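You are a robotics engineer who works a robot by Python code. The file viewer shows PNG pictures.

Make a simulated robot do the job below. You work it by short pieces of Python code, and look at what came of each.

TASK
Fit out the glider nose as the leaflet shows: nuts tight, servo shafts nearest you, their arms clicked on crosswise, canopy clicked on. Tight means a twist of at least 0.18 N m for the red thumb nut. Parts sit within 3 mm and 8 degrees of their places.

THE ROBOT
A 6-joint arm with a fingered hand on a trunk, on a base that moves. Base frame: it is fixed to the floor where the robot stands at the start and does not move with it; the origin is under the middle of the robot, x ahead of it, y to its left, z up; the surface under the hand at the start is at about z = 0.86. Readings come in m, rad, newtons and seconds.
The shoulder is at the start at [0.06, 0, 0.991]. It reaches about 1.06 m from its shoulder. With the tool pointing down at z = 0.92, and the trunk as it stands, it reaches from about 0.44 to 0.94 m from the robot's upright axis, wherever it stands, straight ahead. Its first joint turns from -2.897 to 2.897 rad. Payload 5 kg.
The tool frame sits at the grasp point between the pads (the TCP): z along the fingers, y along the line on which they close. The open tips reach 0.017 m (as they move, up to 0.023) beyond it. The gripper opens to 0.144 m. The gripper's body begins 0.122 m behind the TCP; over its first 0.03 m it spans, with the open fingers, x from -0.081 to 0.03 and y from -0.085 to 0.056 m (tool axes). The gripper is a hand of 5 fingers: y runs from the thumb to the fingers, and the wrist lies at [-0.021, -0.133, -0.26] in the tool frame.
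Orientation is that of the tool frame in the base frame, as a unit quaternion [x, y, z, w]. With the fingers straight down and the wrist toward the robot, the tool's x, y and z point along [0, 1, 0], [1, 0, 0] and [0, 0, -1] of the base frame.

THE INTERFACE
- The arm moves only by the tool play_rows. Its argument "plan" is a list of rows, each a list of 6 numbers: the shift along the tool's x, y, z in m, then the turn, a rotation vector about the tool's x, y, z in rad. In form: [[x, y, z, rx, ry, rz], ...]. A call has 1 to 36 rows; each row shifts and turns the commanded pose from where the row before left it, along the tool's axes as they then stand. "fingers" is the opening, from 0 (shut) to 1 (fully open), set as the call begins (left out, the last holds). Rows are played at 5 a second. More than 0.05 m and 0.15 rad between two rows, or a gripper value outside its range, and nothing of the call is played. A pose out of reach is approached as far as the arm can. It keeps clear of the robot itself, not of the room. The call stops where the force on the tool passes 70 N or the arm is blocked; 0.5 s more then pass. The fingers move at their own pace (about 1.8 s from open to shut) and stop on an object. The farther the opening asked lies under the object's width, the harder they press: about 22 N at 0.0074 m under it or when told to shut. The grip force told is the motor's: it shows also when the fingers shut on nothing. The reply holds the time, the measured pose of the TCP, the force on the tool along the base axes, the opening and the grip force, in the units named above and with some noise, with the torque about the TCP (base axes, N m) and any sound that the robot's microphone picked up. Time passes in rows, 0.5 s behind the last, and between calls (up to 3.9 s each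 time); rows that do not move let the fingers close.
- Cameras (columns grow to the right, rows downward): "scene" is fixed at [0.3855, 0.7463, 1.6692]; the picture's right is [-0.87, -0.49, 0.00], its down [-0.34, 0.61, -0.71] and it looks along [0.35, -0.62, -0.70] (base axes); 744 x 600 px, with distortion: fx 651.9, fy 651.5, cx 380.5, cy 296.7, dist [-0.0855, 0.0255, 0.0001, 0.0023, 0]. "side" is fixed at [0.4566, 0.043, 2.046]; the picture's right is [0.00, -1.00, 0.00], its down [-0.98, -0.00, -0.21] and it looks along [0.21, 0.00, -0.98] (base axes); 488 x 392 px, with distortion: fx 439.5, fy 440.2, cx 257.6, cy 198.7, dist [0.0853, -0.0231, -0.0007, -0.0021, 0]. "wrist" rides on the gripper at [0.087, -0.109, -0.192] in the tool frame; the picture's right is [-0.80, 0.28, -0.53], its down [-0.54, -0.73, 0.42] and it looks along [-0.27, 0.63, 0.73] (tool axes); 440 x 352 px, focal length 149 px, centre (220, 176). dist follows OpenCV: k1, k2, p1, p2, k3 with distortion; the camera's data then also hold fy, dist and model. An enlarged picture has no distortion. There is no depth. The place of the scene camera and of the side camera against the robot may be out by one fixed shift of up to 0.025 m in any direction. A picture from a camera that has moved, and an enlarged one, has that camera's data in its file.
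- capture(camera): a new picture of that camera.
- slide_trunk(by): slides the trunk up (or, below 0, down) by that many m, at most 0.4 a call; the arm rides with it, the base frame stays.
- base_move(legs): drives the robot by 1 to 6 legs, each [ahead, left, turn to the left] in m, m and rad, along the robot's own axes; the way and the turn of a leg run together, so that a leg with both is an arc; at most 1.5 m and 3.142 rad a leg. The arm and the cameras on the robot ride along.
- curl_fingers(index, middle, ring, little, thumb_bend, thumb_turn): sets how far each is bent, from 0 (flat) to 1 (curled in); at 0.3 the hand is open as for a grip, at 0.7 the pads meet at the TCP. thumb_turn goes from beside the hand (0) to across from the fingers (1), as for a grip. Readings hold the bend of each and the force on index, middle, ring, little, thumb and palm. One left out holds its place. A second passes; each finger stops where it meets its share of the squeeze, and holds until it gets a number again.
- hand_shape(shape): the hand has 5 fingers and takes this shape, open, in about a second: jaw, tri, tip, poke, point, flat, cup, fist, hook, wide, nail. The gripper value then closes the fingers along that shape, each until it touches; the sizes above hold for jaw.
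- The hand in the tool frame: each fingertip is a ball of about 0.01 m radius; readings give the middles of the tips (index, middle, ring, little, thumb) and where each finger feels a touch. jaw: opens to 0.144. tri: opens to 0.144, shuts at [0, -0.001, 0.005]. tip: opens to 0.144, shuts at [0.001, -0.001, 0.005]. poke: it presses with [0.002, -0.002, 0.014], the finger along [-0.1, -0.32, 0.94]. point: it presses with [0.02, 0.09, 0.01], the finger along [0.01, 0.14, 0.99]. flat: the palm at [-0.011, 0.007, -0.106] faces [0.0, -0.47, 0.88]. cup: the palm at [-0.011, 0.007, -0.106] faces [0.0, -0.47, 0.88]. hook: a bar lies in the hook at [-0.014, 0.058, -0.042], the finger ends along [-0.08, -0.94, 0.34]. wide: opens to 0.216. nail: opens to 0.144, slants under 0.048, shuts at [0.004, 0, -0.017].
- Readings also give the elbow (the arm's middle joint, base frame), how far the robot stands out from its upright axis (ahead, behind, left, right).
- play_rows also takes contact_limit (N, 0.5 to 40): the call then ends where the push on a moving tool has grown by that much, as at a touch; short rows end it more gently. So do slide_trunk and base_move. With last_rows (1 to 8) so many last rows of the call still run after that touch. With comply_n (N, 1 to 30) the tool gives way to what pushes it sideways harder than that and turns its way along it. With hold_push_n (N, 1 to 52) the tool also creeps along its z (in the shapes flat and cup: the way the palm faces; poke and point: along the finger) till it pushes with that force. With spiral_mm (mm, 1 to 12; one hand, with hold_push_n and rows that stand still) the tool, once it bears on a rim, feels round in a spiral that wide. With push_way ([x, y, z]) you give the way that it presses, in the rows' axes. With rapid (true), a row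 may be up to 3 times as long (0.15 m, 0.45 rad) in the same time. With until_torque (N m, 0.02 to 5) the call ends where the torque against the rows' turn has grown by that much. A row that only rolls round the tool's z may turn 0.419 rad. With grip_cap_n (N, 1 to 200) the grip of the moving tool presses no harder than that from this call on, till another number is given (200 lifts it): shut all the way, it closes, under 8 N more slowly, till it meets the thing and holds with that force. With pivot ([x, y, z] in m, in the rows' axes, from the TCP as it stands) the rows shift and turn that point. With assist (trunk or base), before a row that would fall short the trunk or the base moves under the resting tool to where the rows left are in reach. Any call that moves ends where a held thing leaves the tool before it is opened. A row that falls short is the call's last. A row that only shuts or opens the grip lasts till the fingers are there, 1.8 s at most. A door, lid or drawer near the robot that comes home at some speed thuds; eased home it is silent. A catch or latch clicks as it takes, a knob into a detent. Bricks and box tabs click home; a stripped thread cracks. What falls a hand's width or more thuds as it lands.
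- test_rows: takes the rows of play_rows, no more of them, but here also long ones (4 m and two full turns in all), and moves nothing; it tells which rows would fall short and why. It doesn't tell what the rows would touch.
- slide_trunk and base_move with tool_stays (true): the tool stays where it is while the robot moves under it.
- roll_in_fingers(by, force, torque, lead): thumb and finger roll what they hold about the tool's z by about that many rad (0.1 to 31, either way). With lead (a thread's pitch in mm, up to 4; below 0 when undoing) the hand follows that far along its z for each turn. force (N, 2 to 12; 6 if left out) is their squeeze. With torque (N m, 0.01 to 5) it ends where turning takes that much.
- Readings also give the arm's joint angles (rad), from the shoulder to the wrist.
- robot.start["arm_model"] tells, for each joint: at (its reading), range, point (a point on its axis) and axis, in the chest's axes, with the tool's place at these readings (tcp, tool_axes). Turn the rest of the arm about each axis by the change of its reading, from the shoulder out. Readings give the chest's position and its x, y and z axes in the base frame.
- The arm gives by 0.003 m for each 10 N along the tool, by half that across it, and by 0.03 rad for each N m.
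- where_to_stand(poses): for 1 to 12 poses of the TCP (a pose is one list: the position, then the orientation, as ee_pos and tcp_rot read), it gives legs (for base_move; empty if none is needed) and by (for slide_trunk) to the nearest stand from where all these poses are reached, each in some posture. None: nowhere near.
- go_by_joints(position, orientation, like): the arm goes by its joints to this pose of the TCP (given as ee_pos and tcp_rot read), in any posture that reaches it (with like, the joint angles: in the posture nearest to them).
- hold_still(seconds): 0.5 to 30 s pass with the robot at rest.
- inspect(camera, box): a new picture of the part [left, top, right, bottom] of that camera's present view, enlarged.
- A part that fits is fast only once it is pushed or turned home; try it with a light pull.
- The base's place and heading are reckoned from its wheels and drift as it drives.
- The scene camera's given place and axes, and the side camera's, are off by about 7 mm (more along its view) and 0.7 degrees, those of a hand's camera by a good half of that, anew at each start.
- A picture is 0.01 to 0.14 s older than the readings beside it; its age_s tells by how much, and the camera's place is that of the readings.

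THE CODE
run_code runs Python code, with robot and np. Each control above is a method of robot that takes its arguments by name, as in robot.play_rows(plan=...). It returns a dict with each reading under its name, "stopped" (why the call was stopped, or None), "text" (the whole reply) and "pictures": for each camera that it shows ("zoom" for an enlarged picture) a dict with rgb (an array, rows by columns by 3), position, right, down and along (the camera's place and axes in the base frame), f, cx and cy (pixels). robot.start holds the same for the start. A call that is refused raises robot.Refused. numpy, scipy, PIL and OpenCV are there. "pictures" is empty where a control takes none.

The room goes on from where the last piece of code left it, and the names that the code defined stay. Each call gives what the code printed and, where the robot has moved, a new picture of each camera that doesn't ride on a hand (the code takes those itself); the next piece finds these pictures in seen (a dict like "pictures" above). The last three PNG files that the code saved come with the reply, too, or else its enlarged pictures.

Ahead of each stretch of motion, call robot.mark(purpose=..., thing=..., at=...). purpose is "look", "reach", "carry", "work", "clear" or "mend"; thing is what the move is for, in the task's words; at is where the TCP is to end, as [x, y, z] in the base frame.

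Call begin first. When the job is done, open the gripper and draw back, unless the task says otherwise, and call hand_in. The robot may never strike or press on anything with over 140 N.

Request:
begin()

```text
The code runs in /workdir/runs/start0.
t: 0.0
ee_pos: [0.4874, -0.198, 1.1357]
tcp_rot: [0.707, 0.707, 0.0, -0.001]
ft_force: [0.5, -0.4, 0.6]
ft_torque: [0.02, -0.03, 0.02]
grip_width: 0.1436
gripper_force: 0.1
shape: jaw
bend: [0.3, 0.3, 0.3, 0.3, 0.3, 0.97]
finger forces: [0.1, 0.1, 0.0, 0.0, 0.0, 0.0]
fingertips: [[0.0094, 0.0816, 0.0058], [-0.0162, 0.0819, 0.0062], [-0.039, 0.0824, -0.0002], [-0.0611, 0.0793, -0.0255], [-0.0007, -0.0827, 0.0029]]
joint angles: [0.642, -0.229, 0.0, 1.768, 0.056, 1.293, -1.1]
elbow: [0.0258, 0.024, 1.3448]
trunk travel left (down, up): [-0.4, 0.19]
robot x, y, heading: [0.0025, 0.0005, -0.0]
stands out: [0.595, 0.319, 0.319, 0.319]
chest position: [0.0007, 0.0003, 0.9914]
chest axes: [[1.0, 0.0, -0.0003], [0.0, 1.0, 0.0], [0.0003, 0.0, 1.0]]
at 0 s; pictures: scene, side
```

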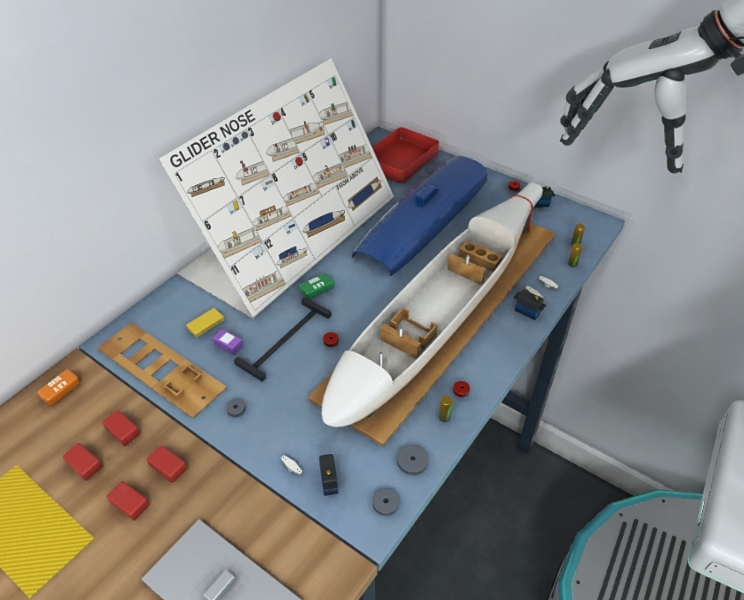

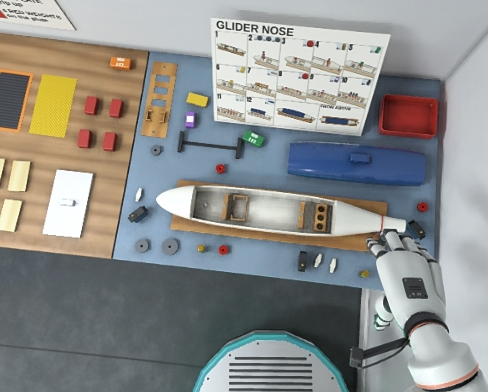

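```python
from PIL import Image
import cv2, os, json
print(os.getcwd())
print(robot.start.keys())
print(robot.start['arm_model'])
for k,v in robot.start['pictures'].items():
    print(k,{a:b for a,b in v.items() if a!='rgb'})
def save(p,name,scale=1):
    im=Image.fromarray(p['rgb'])
    if scale!=1: im=im.resize((int(im.width*scale),int(im.height*scale)),Image.LANCZOS)
    im.save(name)
r=robot.inspect(camera='side',box=[205,10,395,140])
print(r['text']); p=r['pictures']['zoom']; print(p['rgb'].shape,{a:b for a,b in p.items() if a!='rgb'})
save(p,'a.png')
r=robot.inspect(camera='scene',box=[155,50,400,320])
p=r['pictures']['zoom']; print(p['rgb'].shape)
save(p,'b.png')
```

```text
/workdir/runs/start0
dict_keys(['stopped', 'text', 't', 'ee_pos', 'tcp_rot', 'ft_force', 'ft_torque', 'grip_width', 'gripper_force', 'shape', 'bend', 'finger forces', 'fingertips', 'joint angles', 'elbow', 'trunk travel left (down, up)', 'robot x, y, heading', 'stands out', 'chest position', 'chest axes', 'pictures', 'arm_model'])
{'at': [0.64315, -0.22951, 0.0, 1.76802, 0.0562, 1.29329, -1.09956], 'range': [[-2.86234, 2.86234], [-1.46608, 2.05949], [0.0, 0.0], [0.03491, 2.56563], [-2.86234, 2.86234], [-2.86234, 2.86234], [-3.00197, 3.00197]], 'point': [[0.0597, 0.0, -0.1714], [0.0597, 0.0, 0.0003], [0.0403, 0.0145, 0.1036], [0.0257, 0.0254, 0.3536], [0.1296, -0.0525, 0.397], [0.3528, -0.2197, 0.4061], [0.3949, -0.2197, 0.3502]], 'axis': [[0.0003, 0.0, -1.0], [0.5997, 0.8002, 0.0002], [0.0, 0.0, 0.0], [0.5997, 0.8002, 0.0002], [0.7998, -0.5994, 0.0326], [0.9172, 0.393, 0.0651], [0.6021, -0.0002, -0.7985]], 'slides': [False, False, False, False, False, False, False], 'tcp': [0.4862, -0.1985, 0.1459], 'tool_axes': [[0.0002, 1.0, 0.0], [1.0, -0.0002, 0.0003], [0.0003, 0.0, -1.0]]}
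scene {'position': array([0.3855, 0.7463, 1.6692]), 'right': array([-0.8717, -0.49  ,  0.    ]), 'down': array([-0.3449,  0.6136, -0.7103]), 'along': array([ 0.3481, -0.6192, -0.7039]), 'f': 651.9, 'cx': 380.5, 'cy': 296.7, 'fy': 651.5, 'dist': array([-0.0855,  0.0255,  0.0001,  0.0023,  0.    ]), 'model': 'radial', 'age_s': 0.081}
wrist {'position': array([ 0.3781, -0.1123,  1.327 ]), 'right': array([ 0.2855, -0.7962,  0.5335]), 'down': array([-0.7259, -0.5431, -0.4219]), 'along': array([ 0.6257, -0.2669, -0.7331]), 'f': 148.9, 'cx': 220.0, 'cy': 176.0, 'age_s': 0.108}
side {'position': array([0.4566, 0.043 , 2.046 ]), 'right': array([ 0.0014, -1.    ,  0.    ]), 'down': array([-0.9781, -0.0013, -0.208 ]), 'along': array([ 2.080e-01,  3.000e-04, -9.781e-01]), 'f': 439.5, 'cx': 257.6, 'cy': 198.7, 'fy': 440.2, 'dist': array([ 0.0853, -0.0231, -0.0007, -0.0021,  0.    ]), 'model': 'radial', 'age_s': 0.094}
2.58 times; it has an f, cx and cy of its own
(392, 488, 3) {'position': array([0.4566, 0.043 , 2.046 ]), 'right': array([ 0.0014, -1.    ,  0.    ]), 'down': array([-0.9781, -0.0013, -0.208 ]), 'along': array([ 2.080e-01,  3.000e-04, -9.781e-01]), 'f': 1136.1, 'cx': 135.5, 'cy': 510.5, 'age_s': 0.094}
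(603, 744, 3)
at 0 s; pictures: a.png, b.png
```

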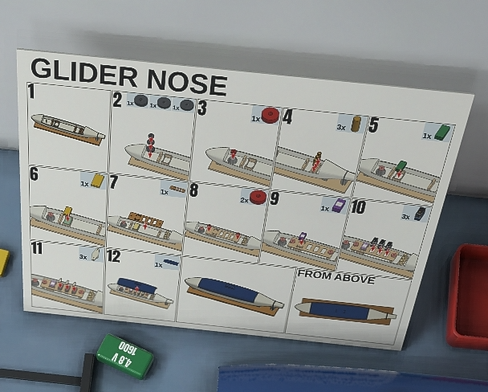

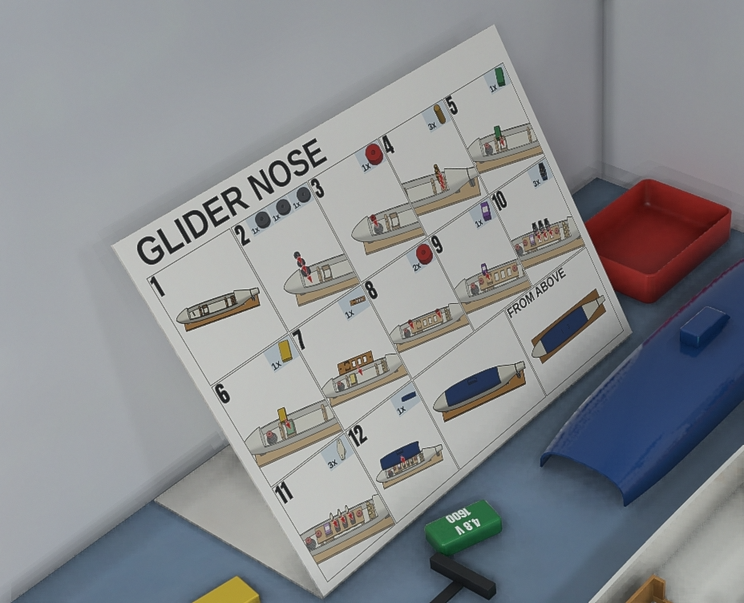

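```python
def zoom(cam,box):
    return robot.inspect(camera=cam,box=list(box))['pictures']['zoom']
def zc(cam,c,w,h=None):
    h=h or w*0.8
    return zoom(cam,[int(c[0]-w/2),int(c[1]-h/2),int(c[0]+w/2),int(c[1]+h/2)])
def montage(ps,name,cols=2,scale=1):
    ims=[Image.fromarray(p['rgb'] if isinstance(p,dict) else p) for p in ps]
    if scale!=1: ims=[im.resize((int(im.width*scale),int(im.height*scale)),Image.LANCZOS) for im in ims]
    W=max(i.width for i in ims);H=max(i.height for i in ims)
    rows=(len(ims)+cols-1)//cols
    M=Image.new('RGB',(W*cols,H*rows))
    for k,i in enumerate(ims): M.paste(i,((k%cols)*W,(k//cols)*H))
    M.save(name)
montage([zc('scene',c,110) for c in [(225,170),(305,125),(245,235),(335,170)]],'a.png')
montage([zc('scene',c,110) for c in [(285,265),(345,205)]],'b.png')
montage([zc('side',c,75) for c in [(250,55),(305,60),(355,62),(250,92),(305,95),(355,98)]],'c.png',cols=3,scale=1.3)
```

```text
at 0 s; pictures: a.png, b.png, c.png
```

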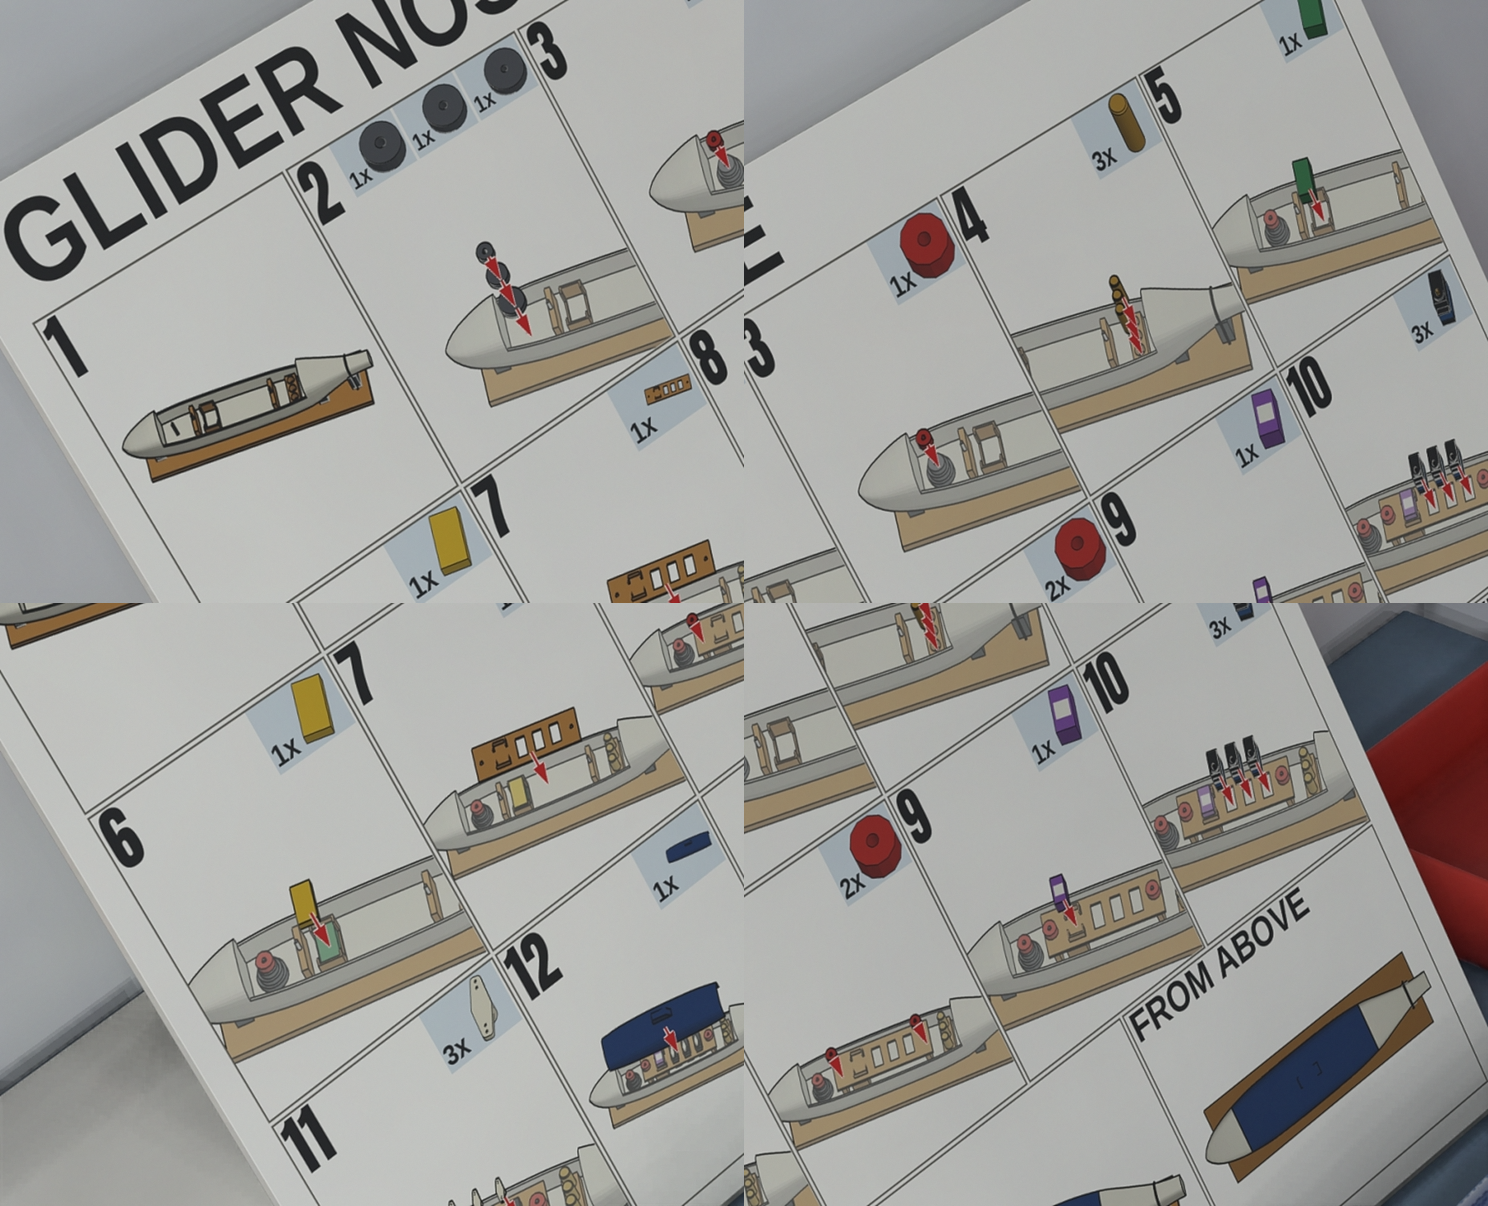

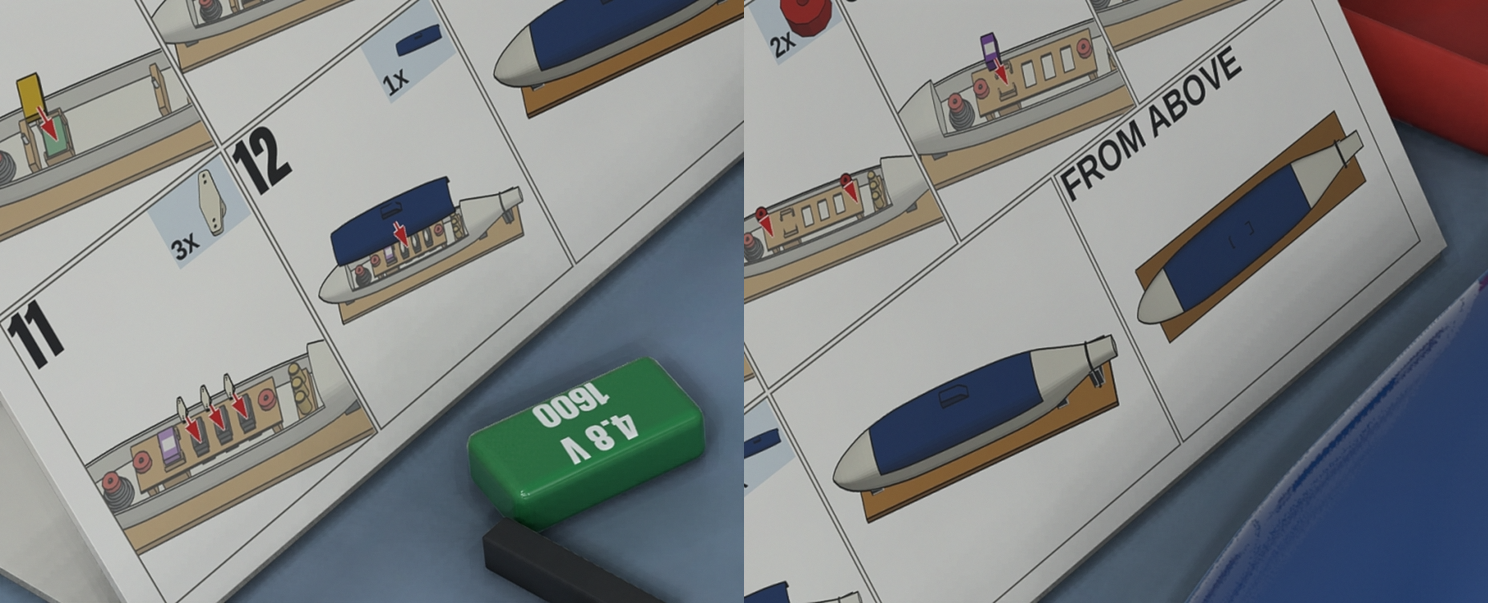

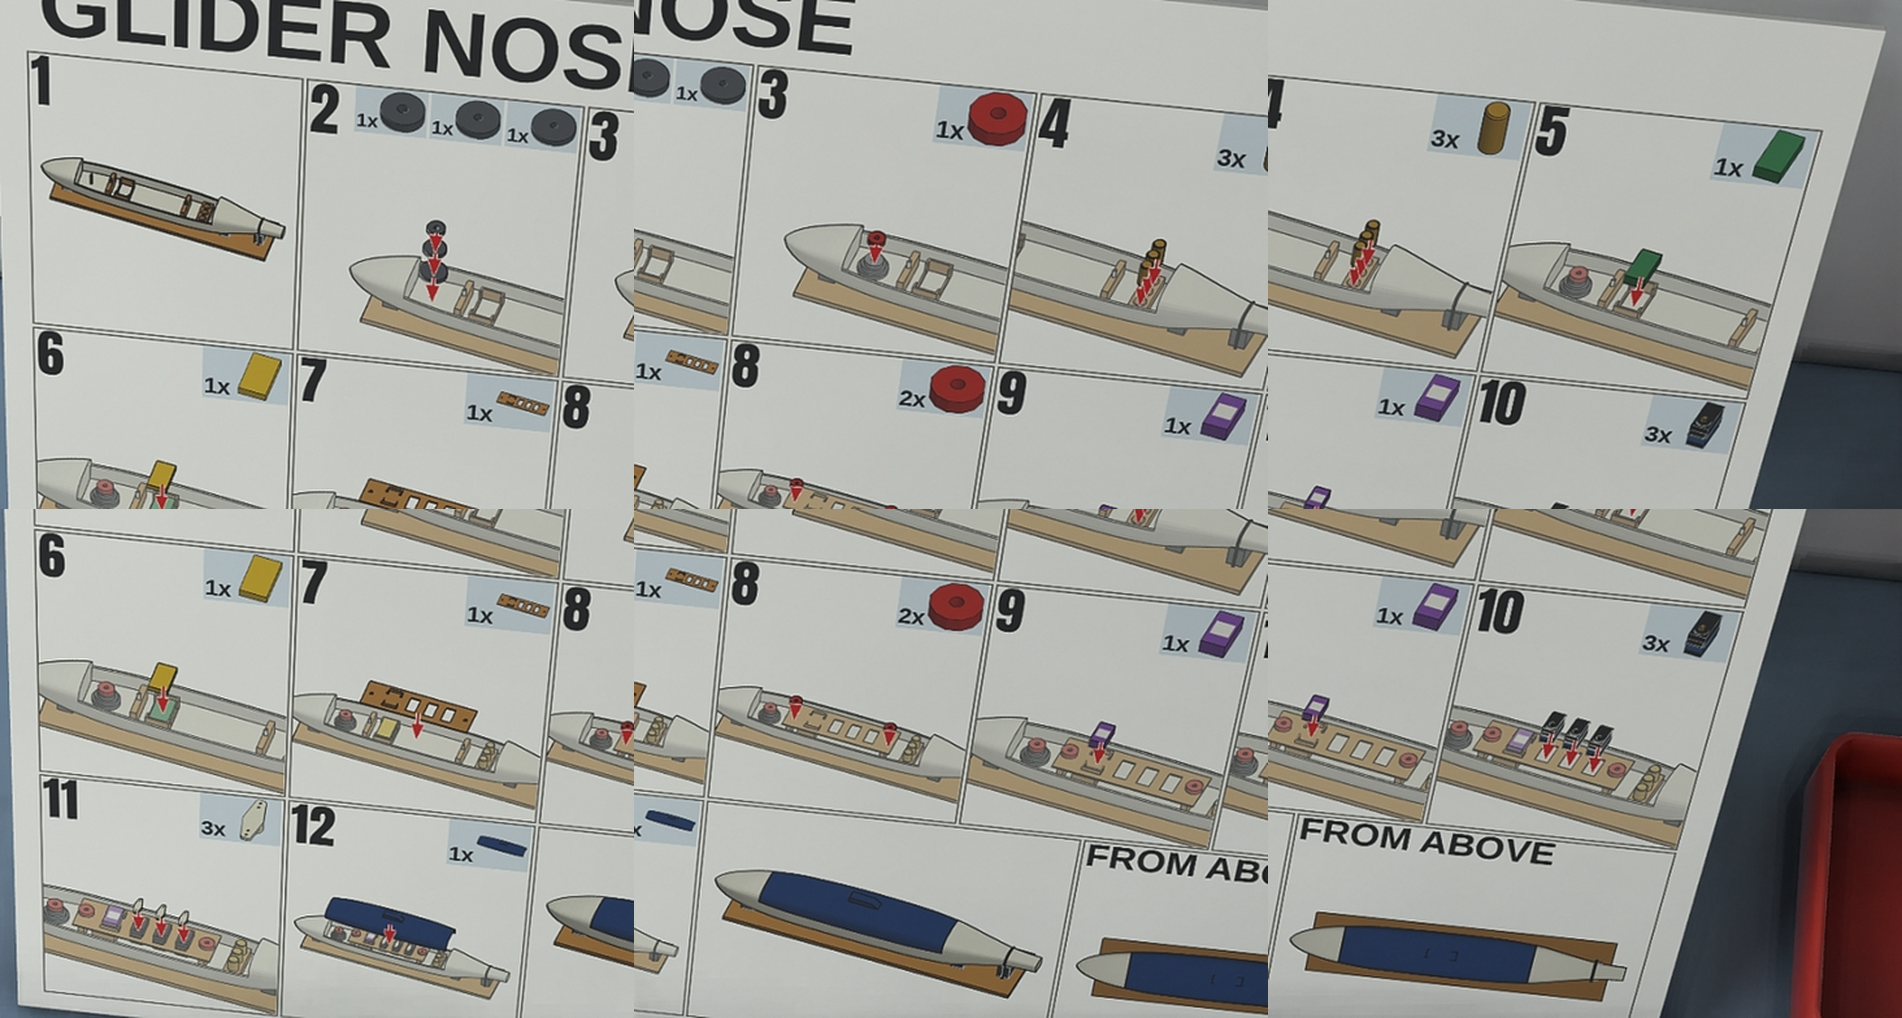

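```python
montage([zc('side',c,80) for c in [(165,235),(180,205),(235,215),(320,215),(325,262),(400,215)]],'a.png',cols=3,scale=1.3)
montage([zc('side',c,80) for c in [(165,85),(170,130),(230,145),(320,160),(385,165),(215,250)]],'b.png',cols=3,scale=1.3)
montage([zc('scene',c,124) for c in [(400,345),(490,262),(550,275),(530,205)]],'c.png')
```

```text
at 0 s; pictures: a.png, b.png, c.png
```

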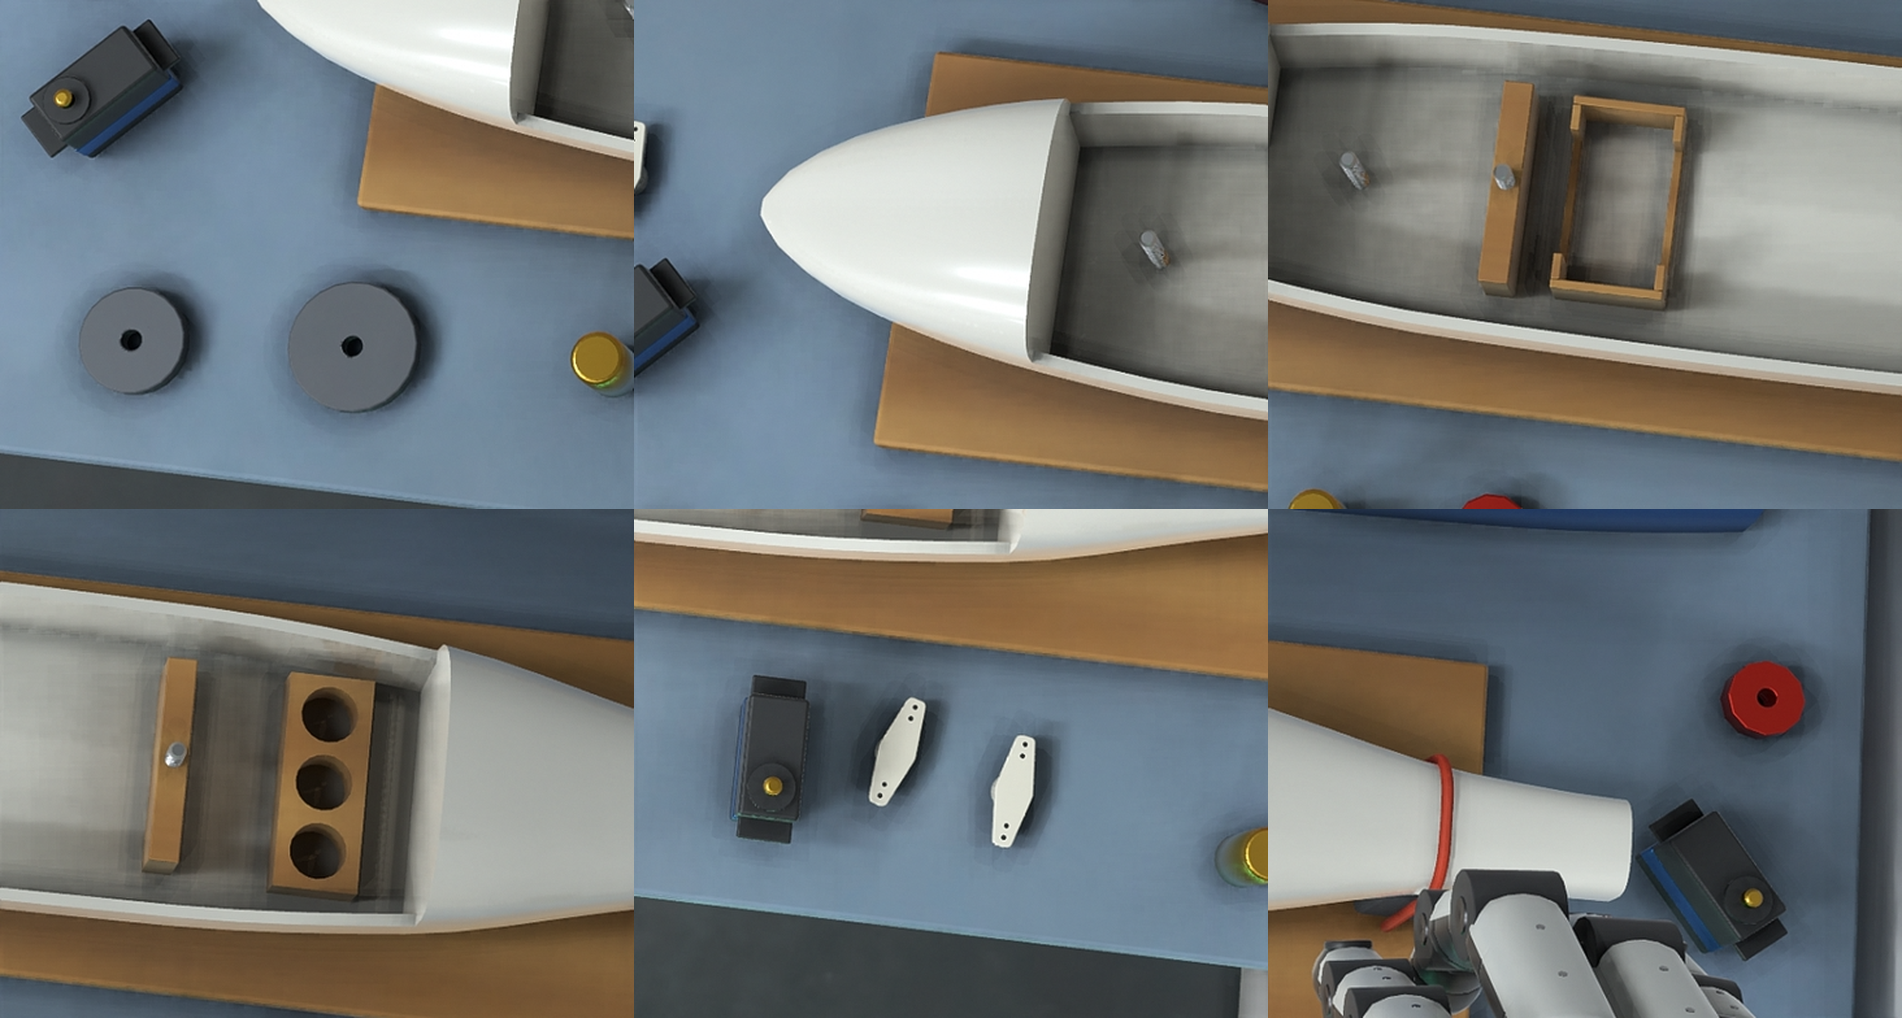

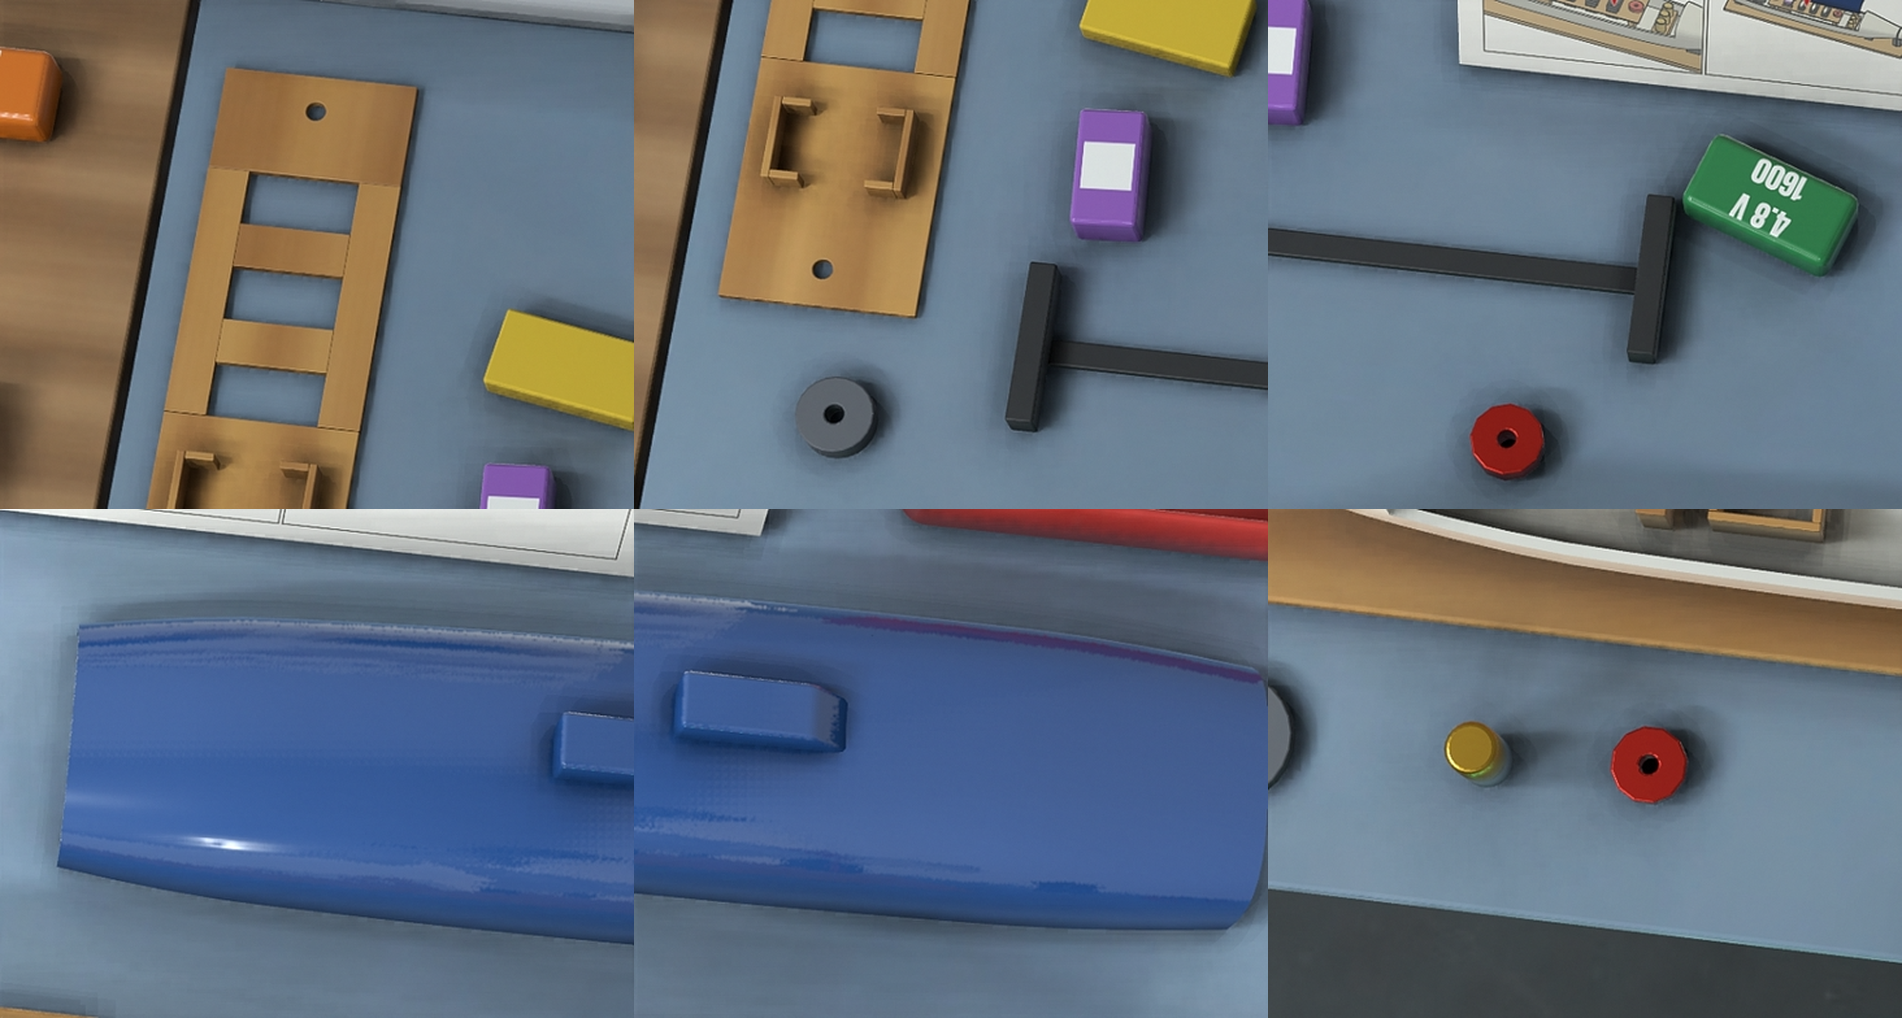

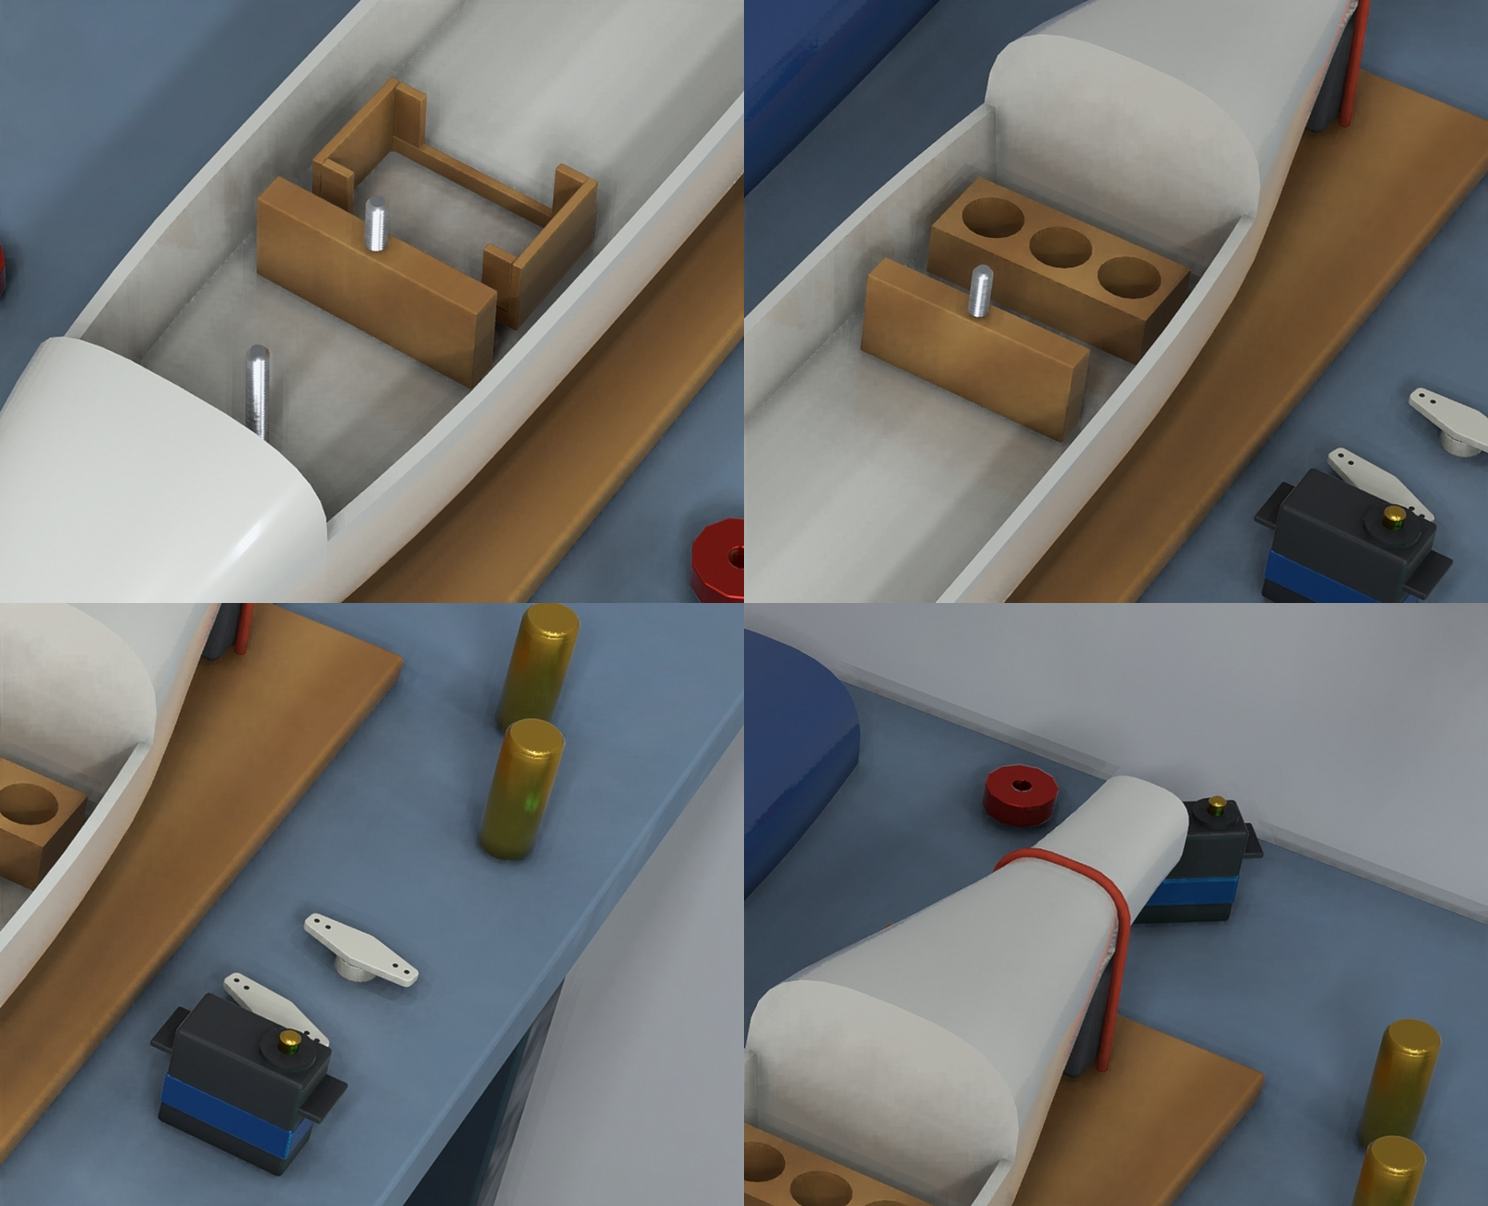

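```python
montage([zc('scene',c,124) for c in [(320,465),(420,450),(440,400),(165,370)]],'a.png')
montage([zc('scene',c,124) for c in [(225,335),(310,315),(400,240),(455,190)]],'b.png')
save(robot.capture(camera='wrist')['pictures']['wrist'],'c.png',2)
```

```text
at 0 s; pictures: a.png, b.png, c.png
```

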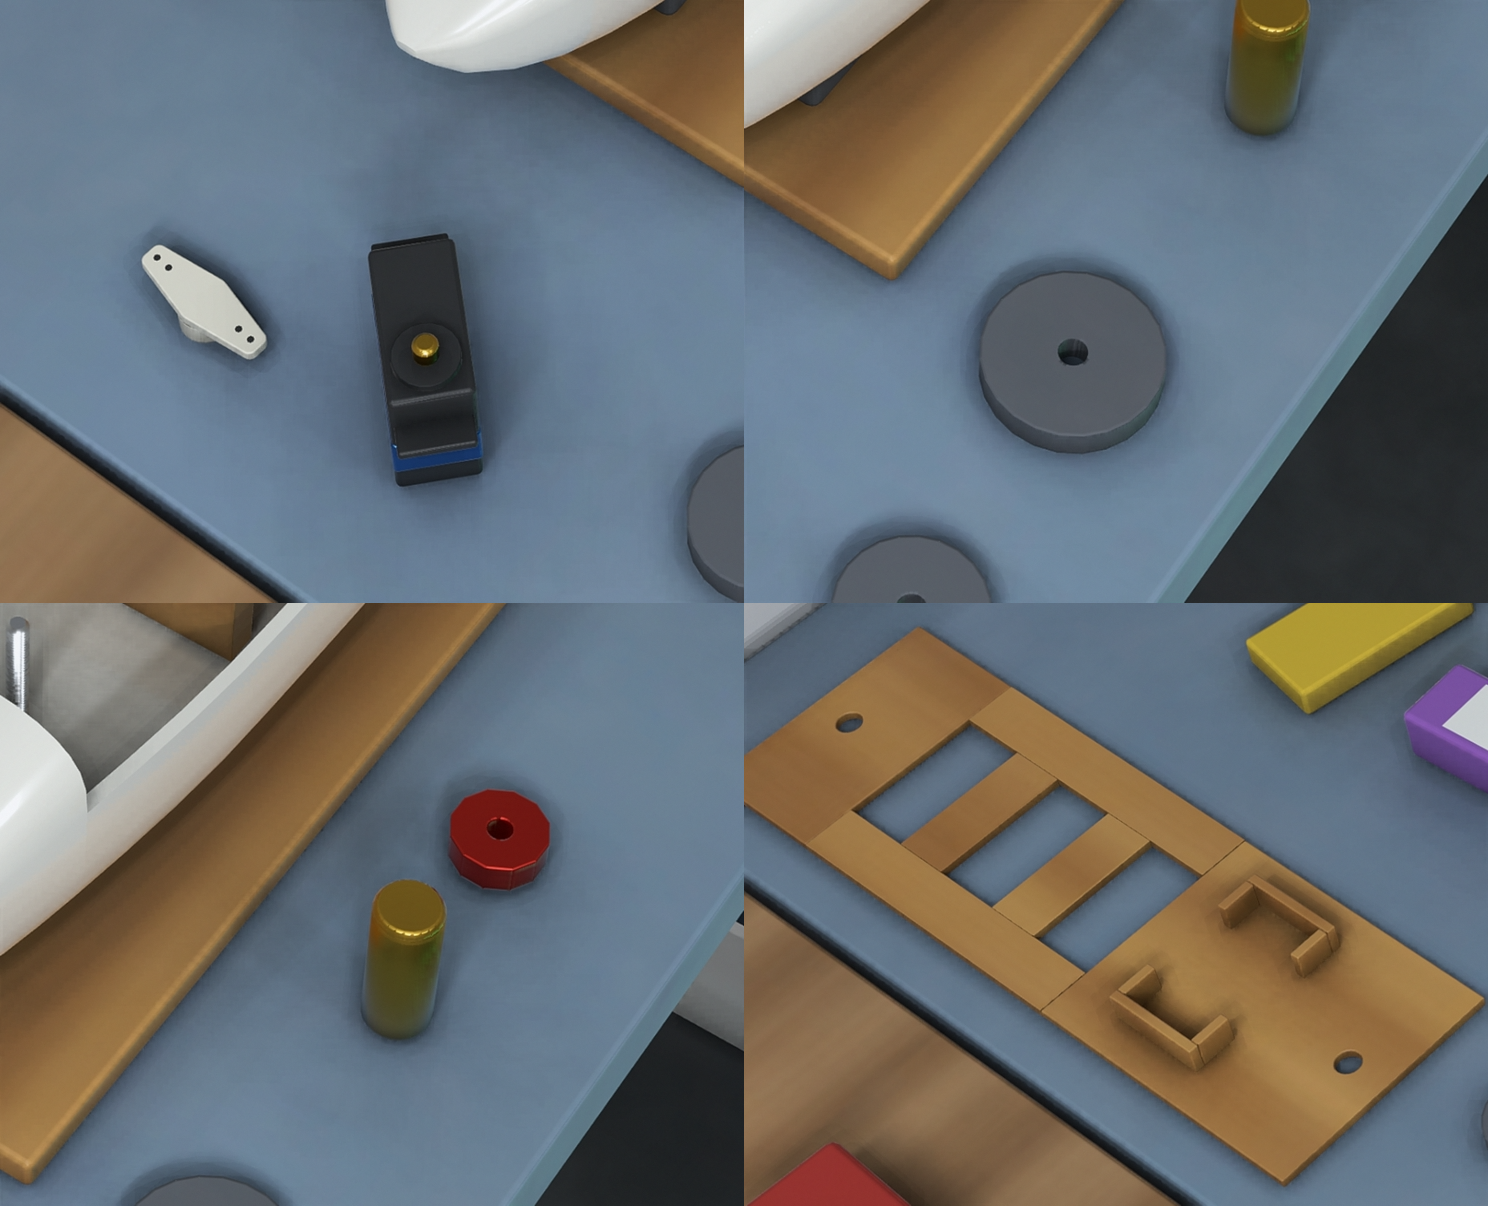

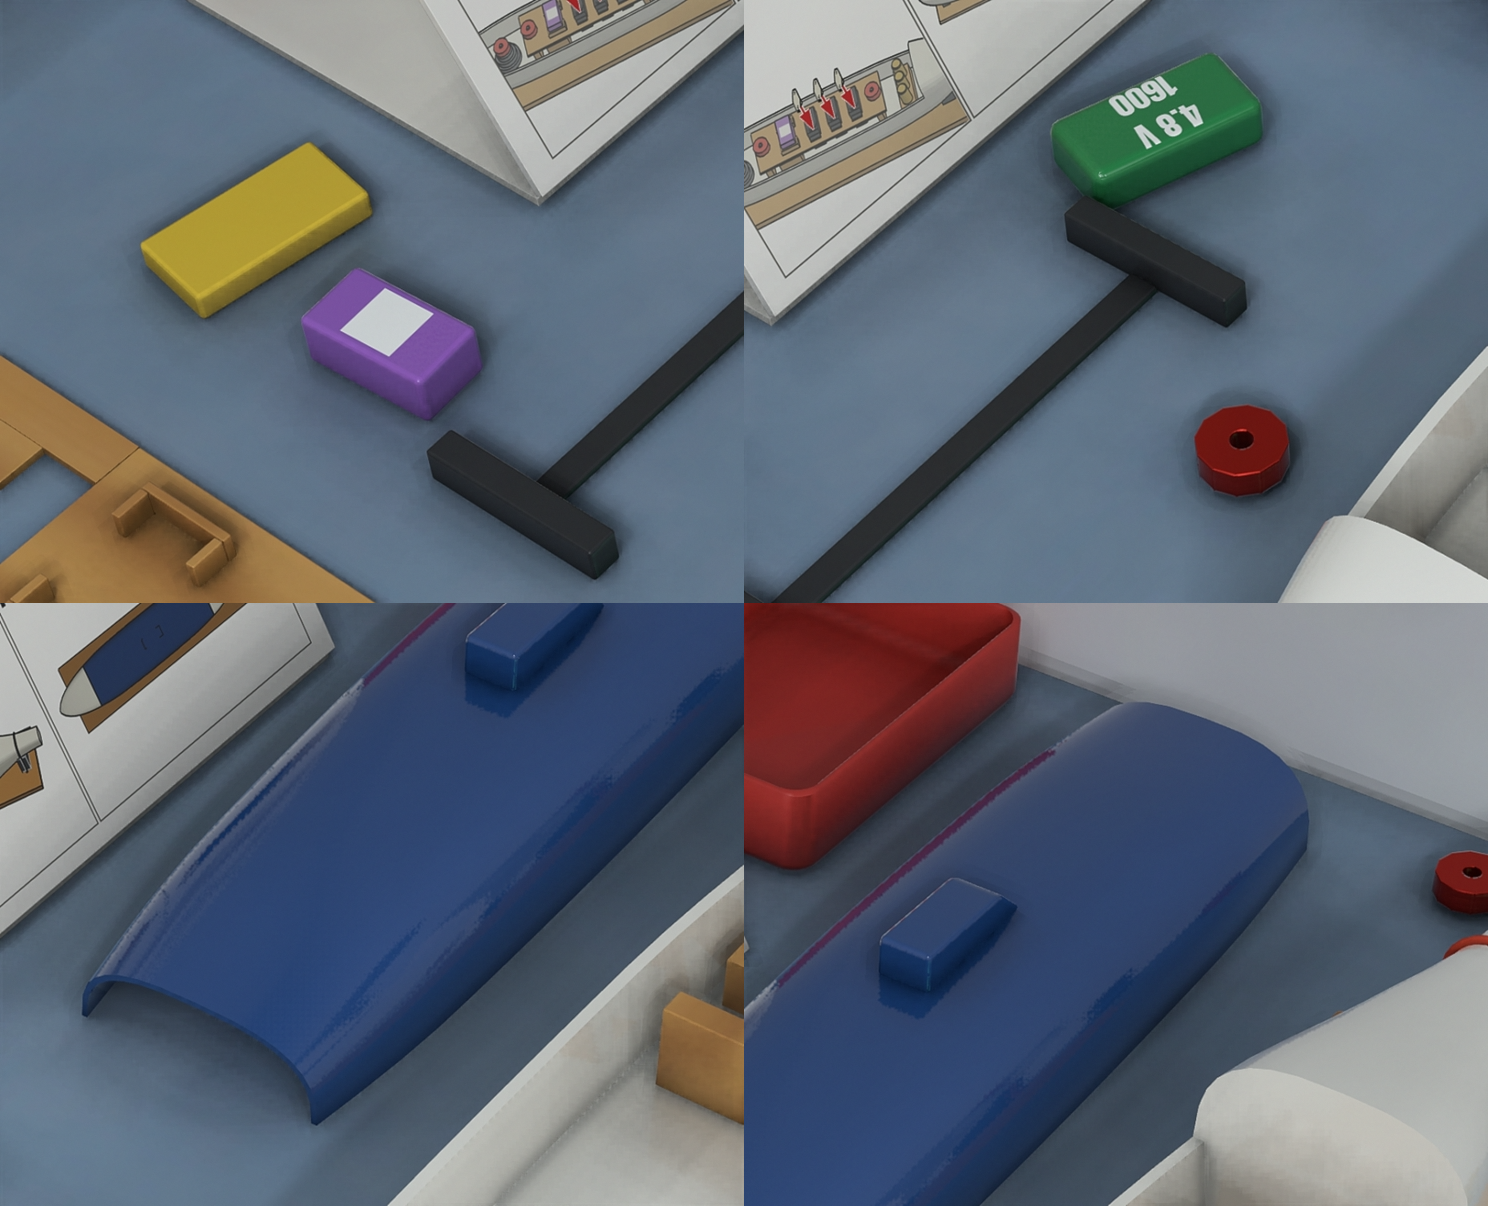

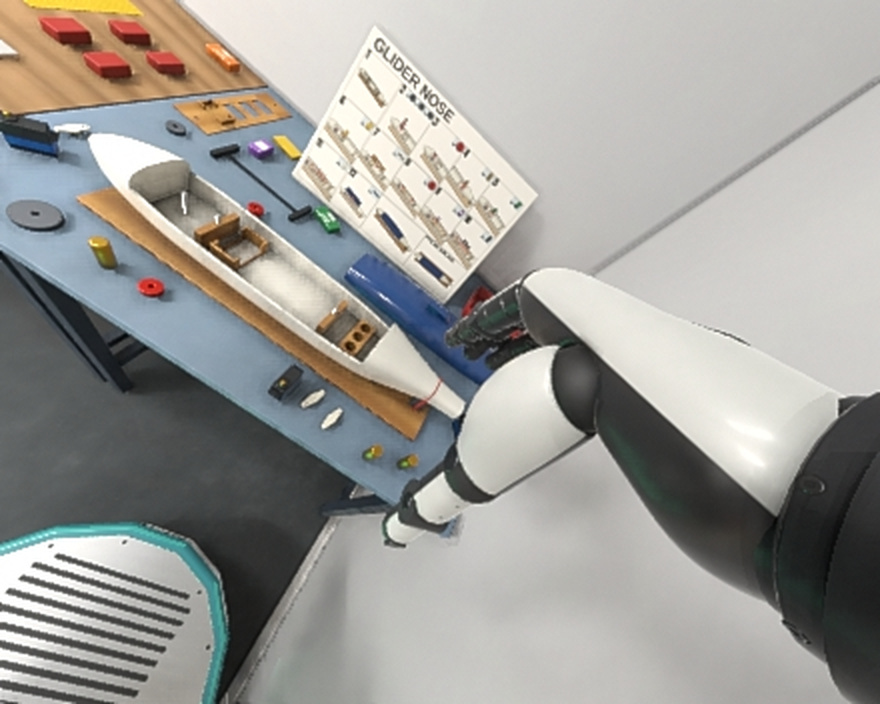

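```python
import time
t0=time.time()
for i in range(4):
    r=robot.capture(camera='wrist')
    p=r['pictures']['wrist']
    print(r.keys(), r['text'], p['position'], p['right'], p['along'])
print(time.time()-t0)
r=robot.inspect(camera='wrist',box=[100,150,173,208]); print(r['text'],{a:b for a,b in r['pictures']['zoom'].items() if a!='rgb'}, r['pictures']['zoom']['rgb'].shape)
r=robot.inspect(camera='side',box=[100,150,181,215]); print(r['text'],{a:b for a,b in r['pictures']['zoom'].items() if a!='rgb'}, r['pictures']['zoom']['rgb'].shape)
print(time.time()-t0)
print(dir(robot))
```

```text
dict_keys(['stopped', 'text', 'taken', 'pictures']) taken [ 0.3781 -0.1123  1.327 ] [ 0.2855 -0.7962  0.5335] [ 0.6257 -0.2669 -0.7331]
dict_keys(['stopped', 'text', 'taken', 'pictures']) taken [ 0.3781 -0.1123  1.327 ] [ 0.2855 -0.7962  0.5335] [ 0.6257 -0.2669 -0.7331]
dict_keys(['stopped', 'text', 'taken', 'pictures']) taken [ 0.3781 -0.1123  1.327 ] [ 0.2855 -0.7962  0.5335] [ 0.6257 -0.2669 -0.7331]
dict_keys(['stopped', 'text', 'taken', 'pictures']) taken [ 0.3781 -0.1123  1.327 ] [ 0.2855 -0.7962  0.5335] [ 0.6257 -0.2669 -0.7331]
2.301877975463867
6.03 times; it has an f, cx and cy of its own {'position': array([ 0.3781, -0.1123,  1.327 ]), 'right': array([ 0.2855, -0.7962,  0.5335]), 'down': array([-0.7259, -0.5431, -0.4219]), 'along': array([ 0.6257, -0.2669, -0.7331]), 'f': 897.2, 'cx': 723.3, 'cy': 157.9, 'age_s': 0.108} (352, 440, 3)
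6.06 times; it has an f, cx and cy of its own {'position': array([0.4566, 0.043 , 2.046 ]), 'right': array([ 0.0014, -1.    ,  0.    ]), 'down': array([-0.9781, -0.0013, -0.208 ]), 'along': array([ 2.080e-01,  3.000e-04, -9.781e-01]), 'f': 2664.3, 'cx': 946.7, 'cy': 293.2, 'age_s': 0.094} (392, 488, 3)
3.209693670272827
['Refused', '__class__', '__delattr__', '__dict__', '__dir__', '__doc__', '__eq__', '__firstlineno__', '__format__', '__ge__', '__getattr__', '__getattribute__', '__getstate__', '__gt__', '__hash__', '__init__', '__init_subclass__', '__le__', '__lt__', '__module__', '__ne__', '__new__', '__reduce__', '__reduce_ex__', '__repr__', '__setattr__', '__sizeof__', '__static_attributes__', '__str__', '__subclasshook__', '__weakref__', '_answer', '_n', 'start']
at 0 s; pictures: 045_zoom.png, 046_zoom.png
```

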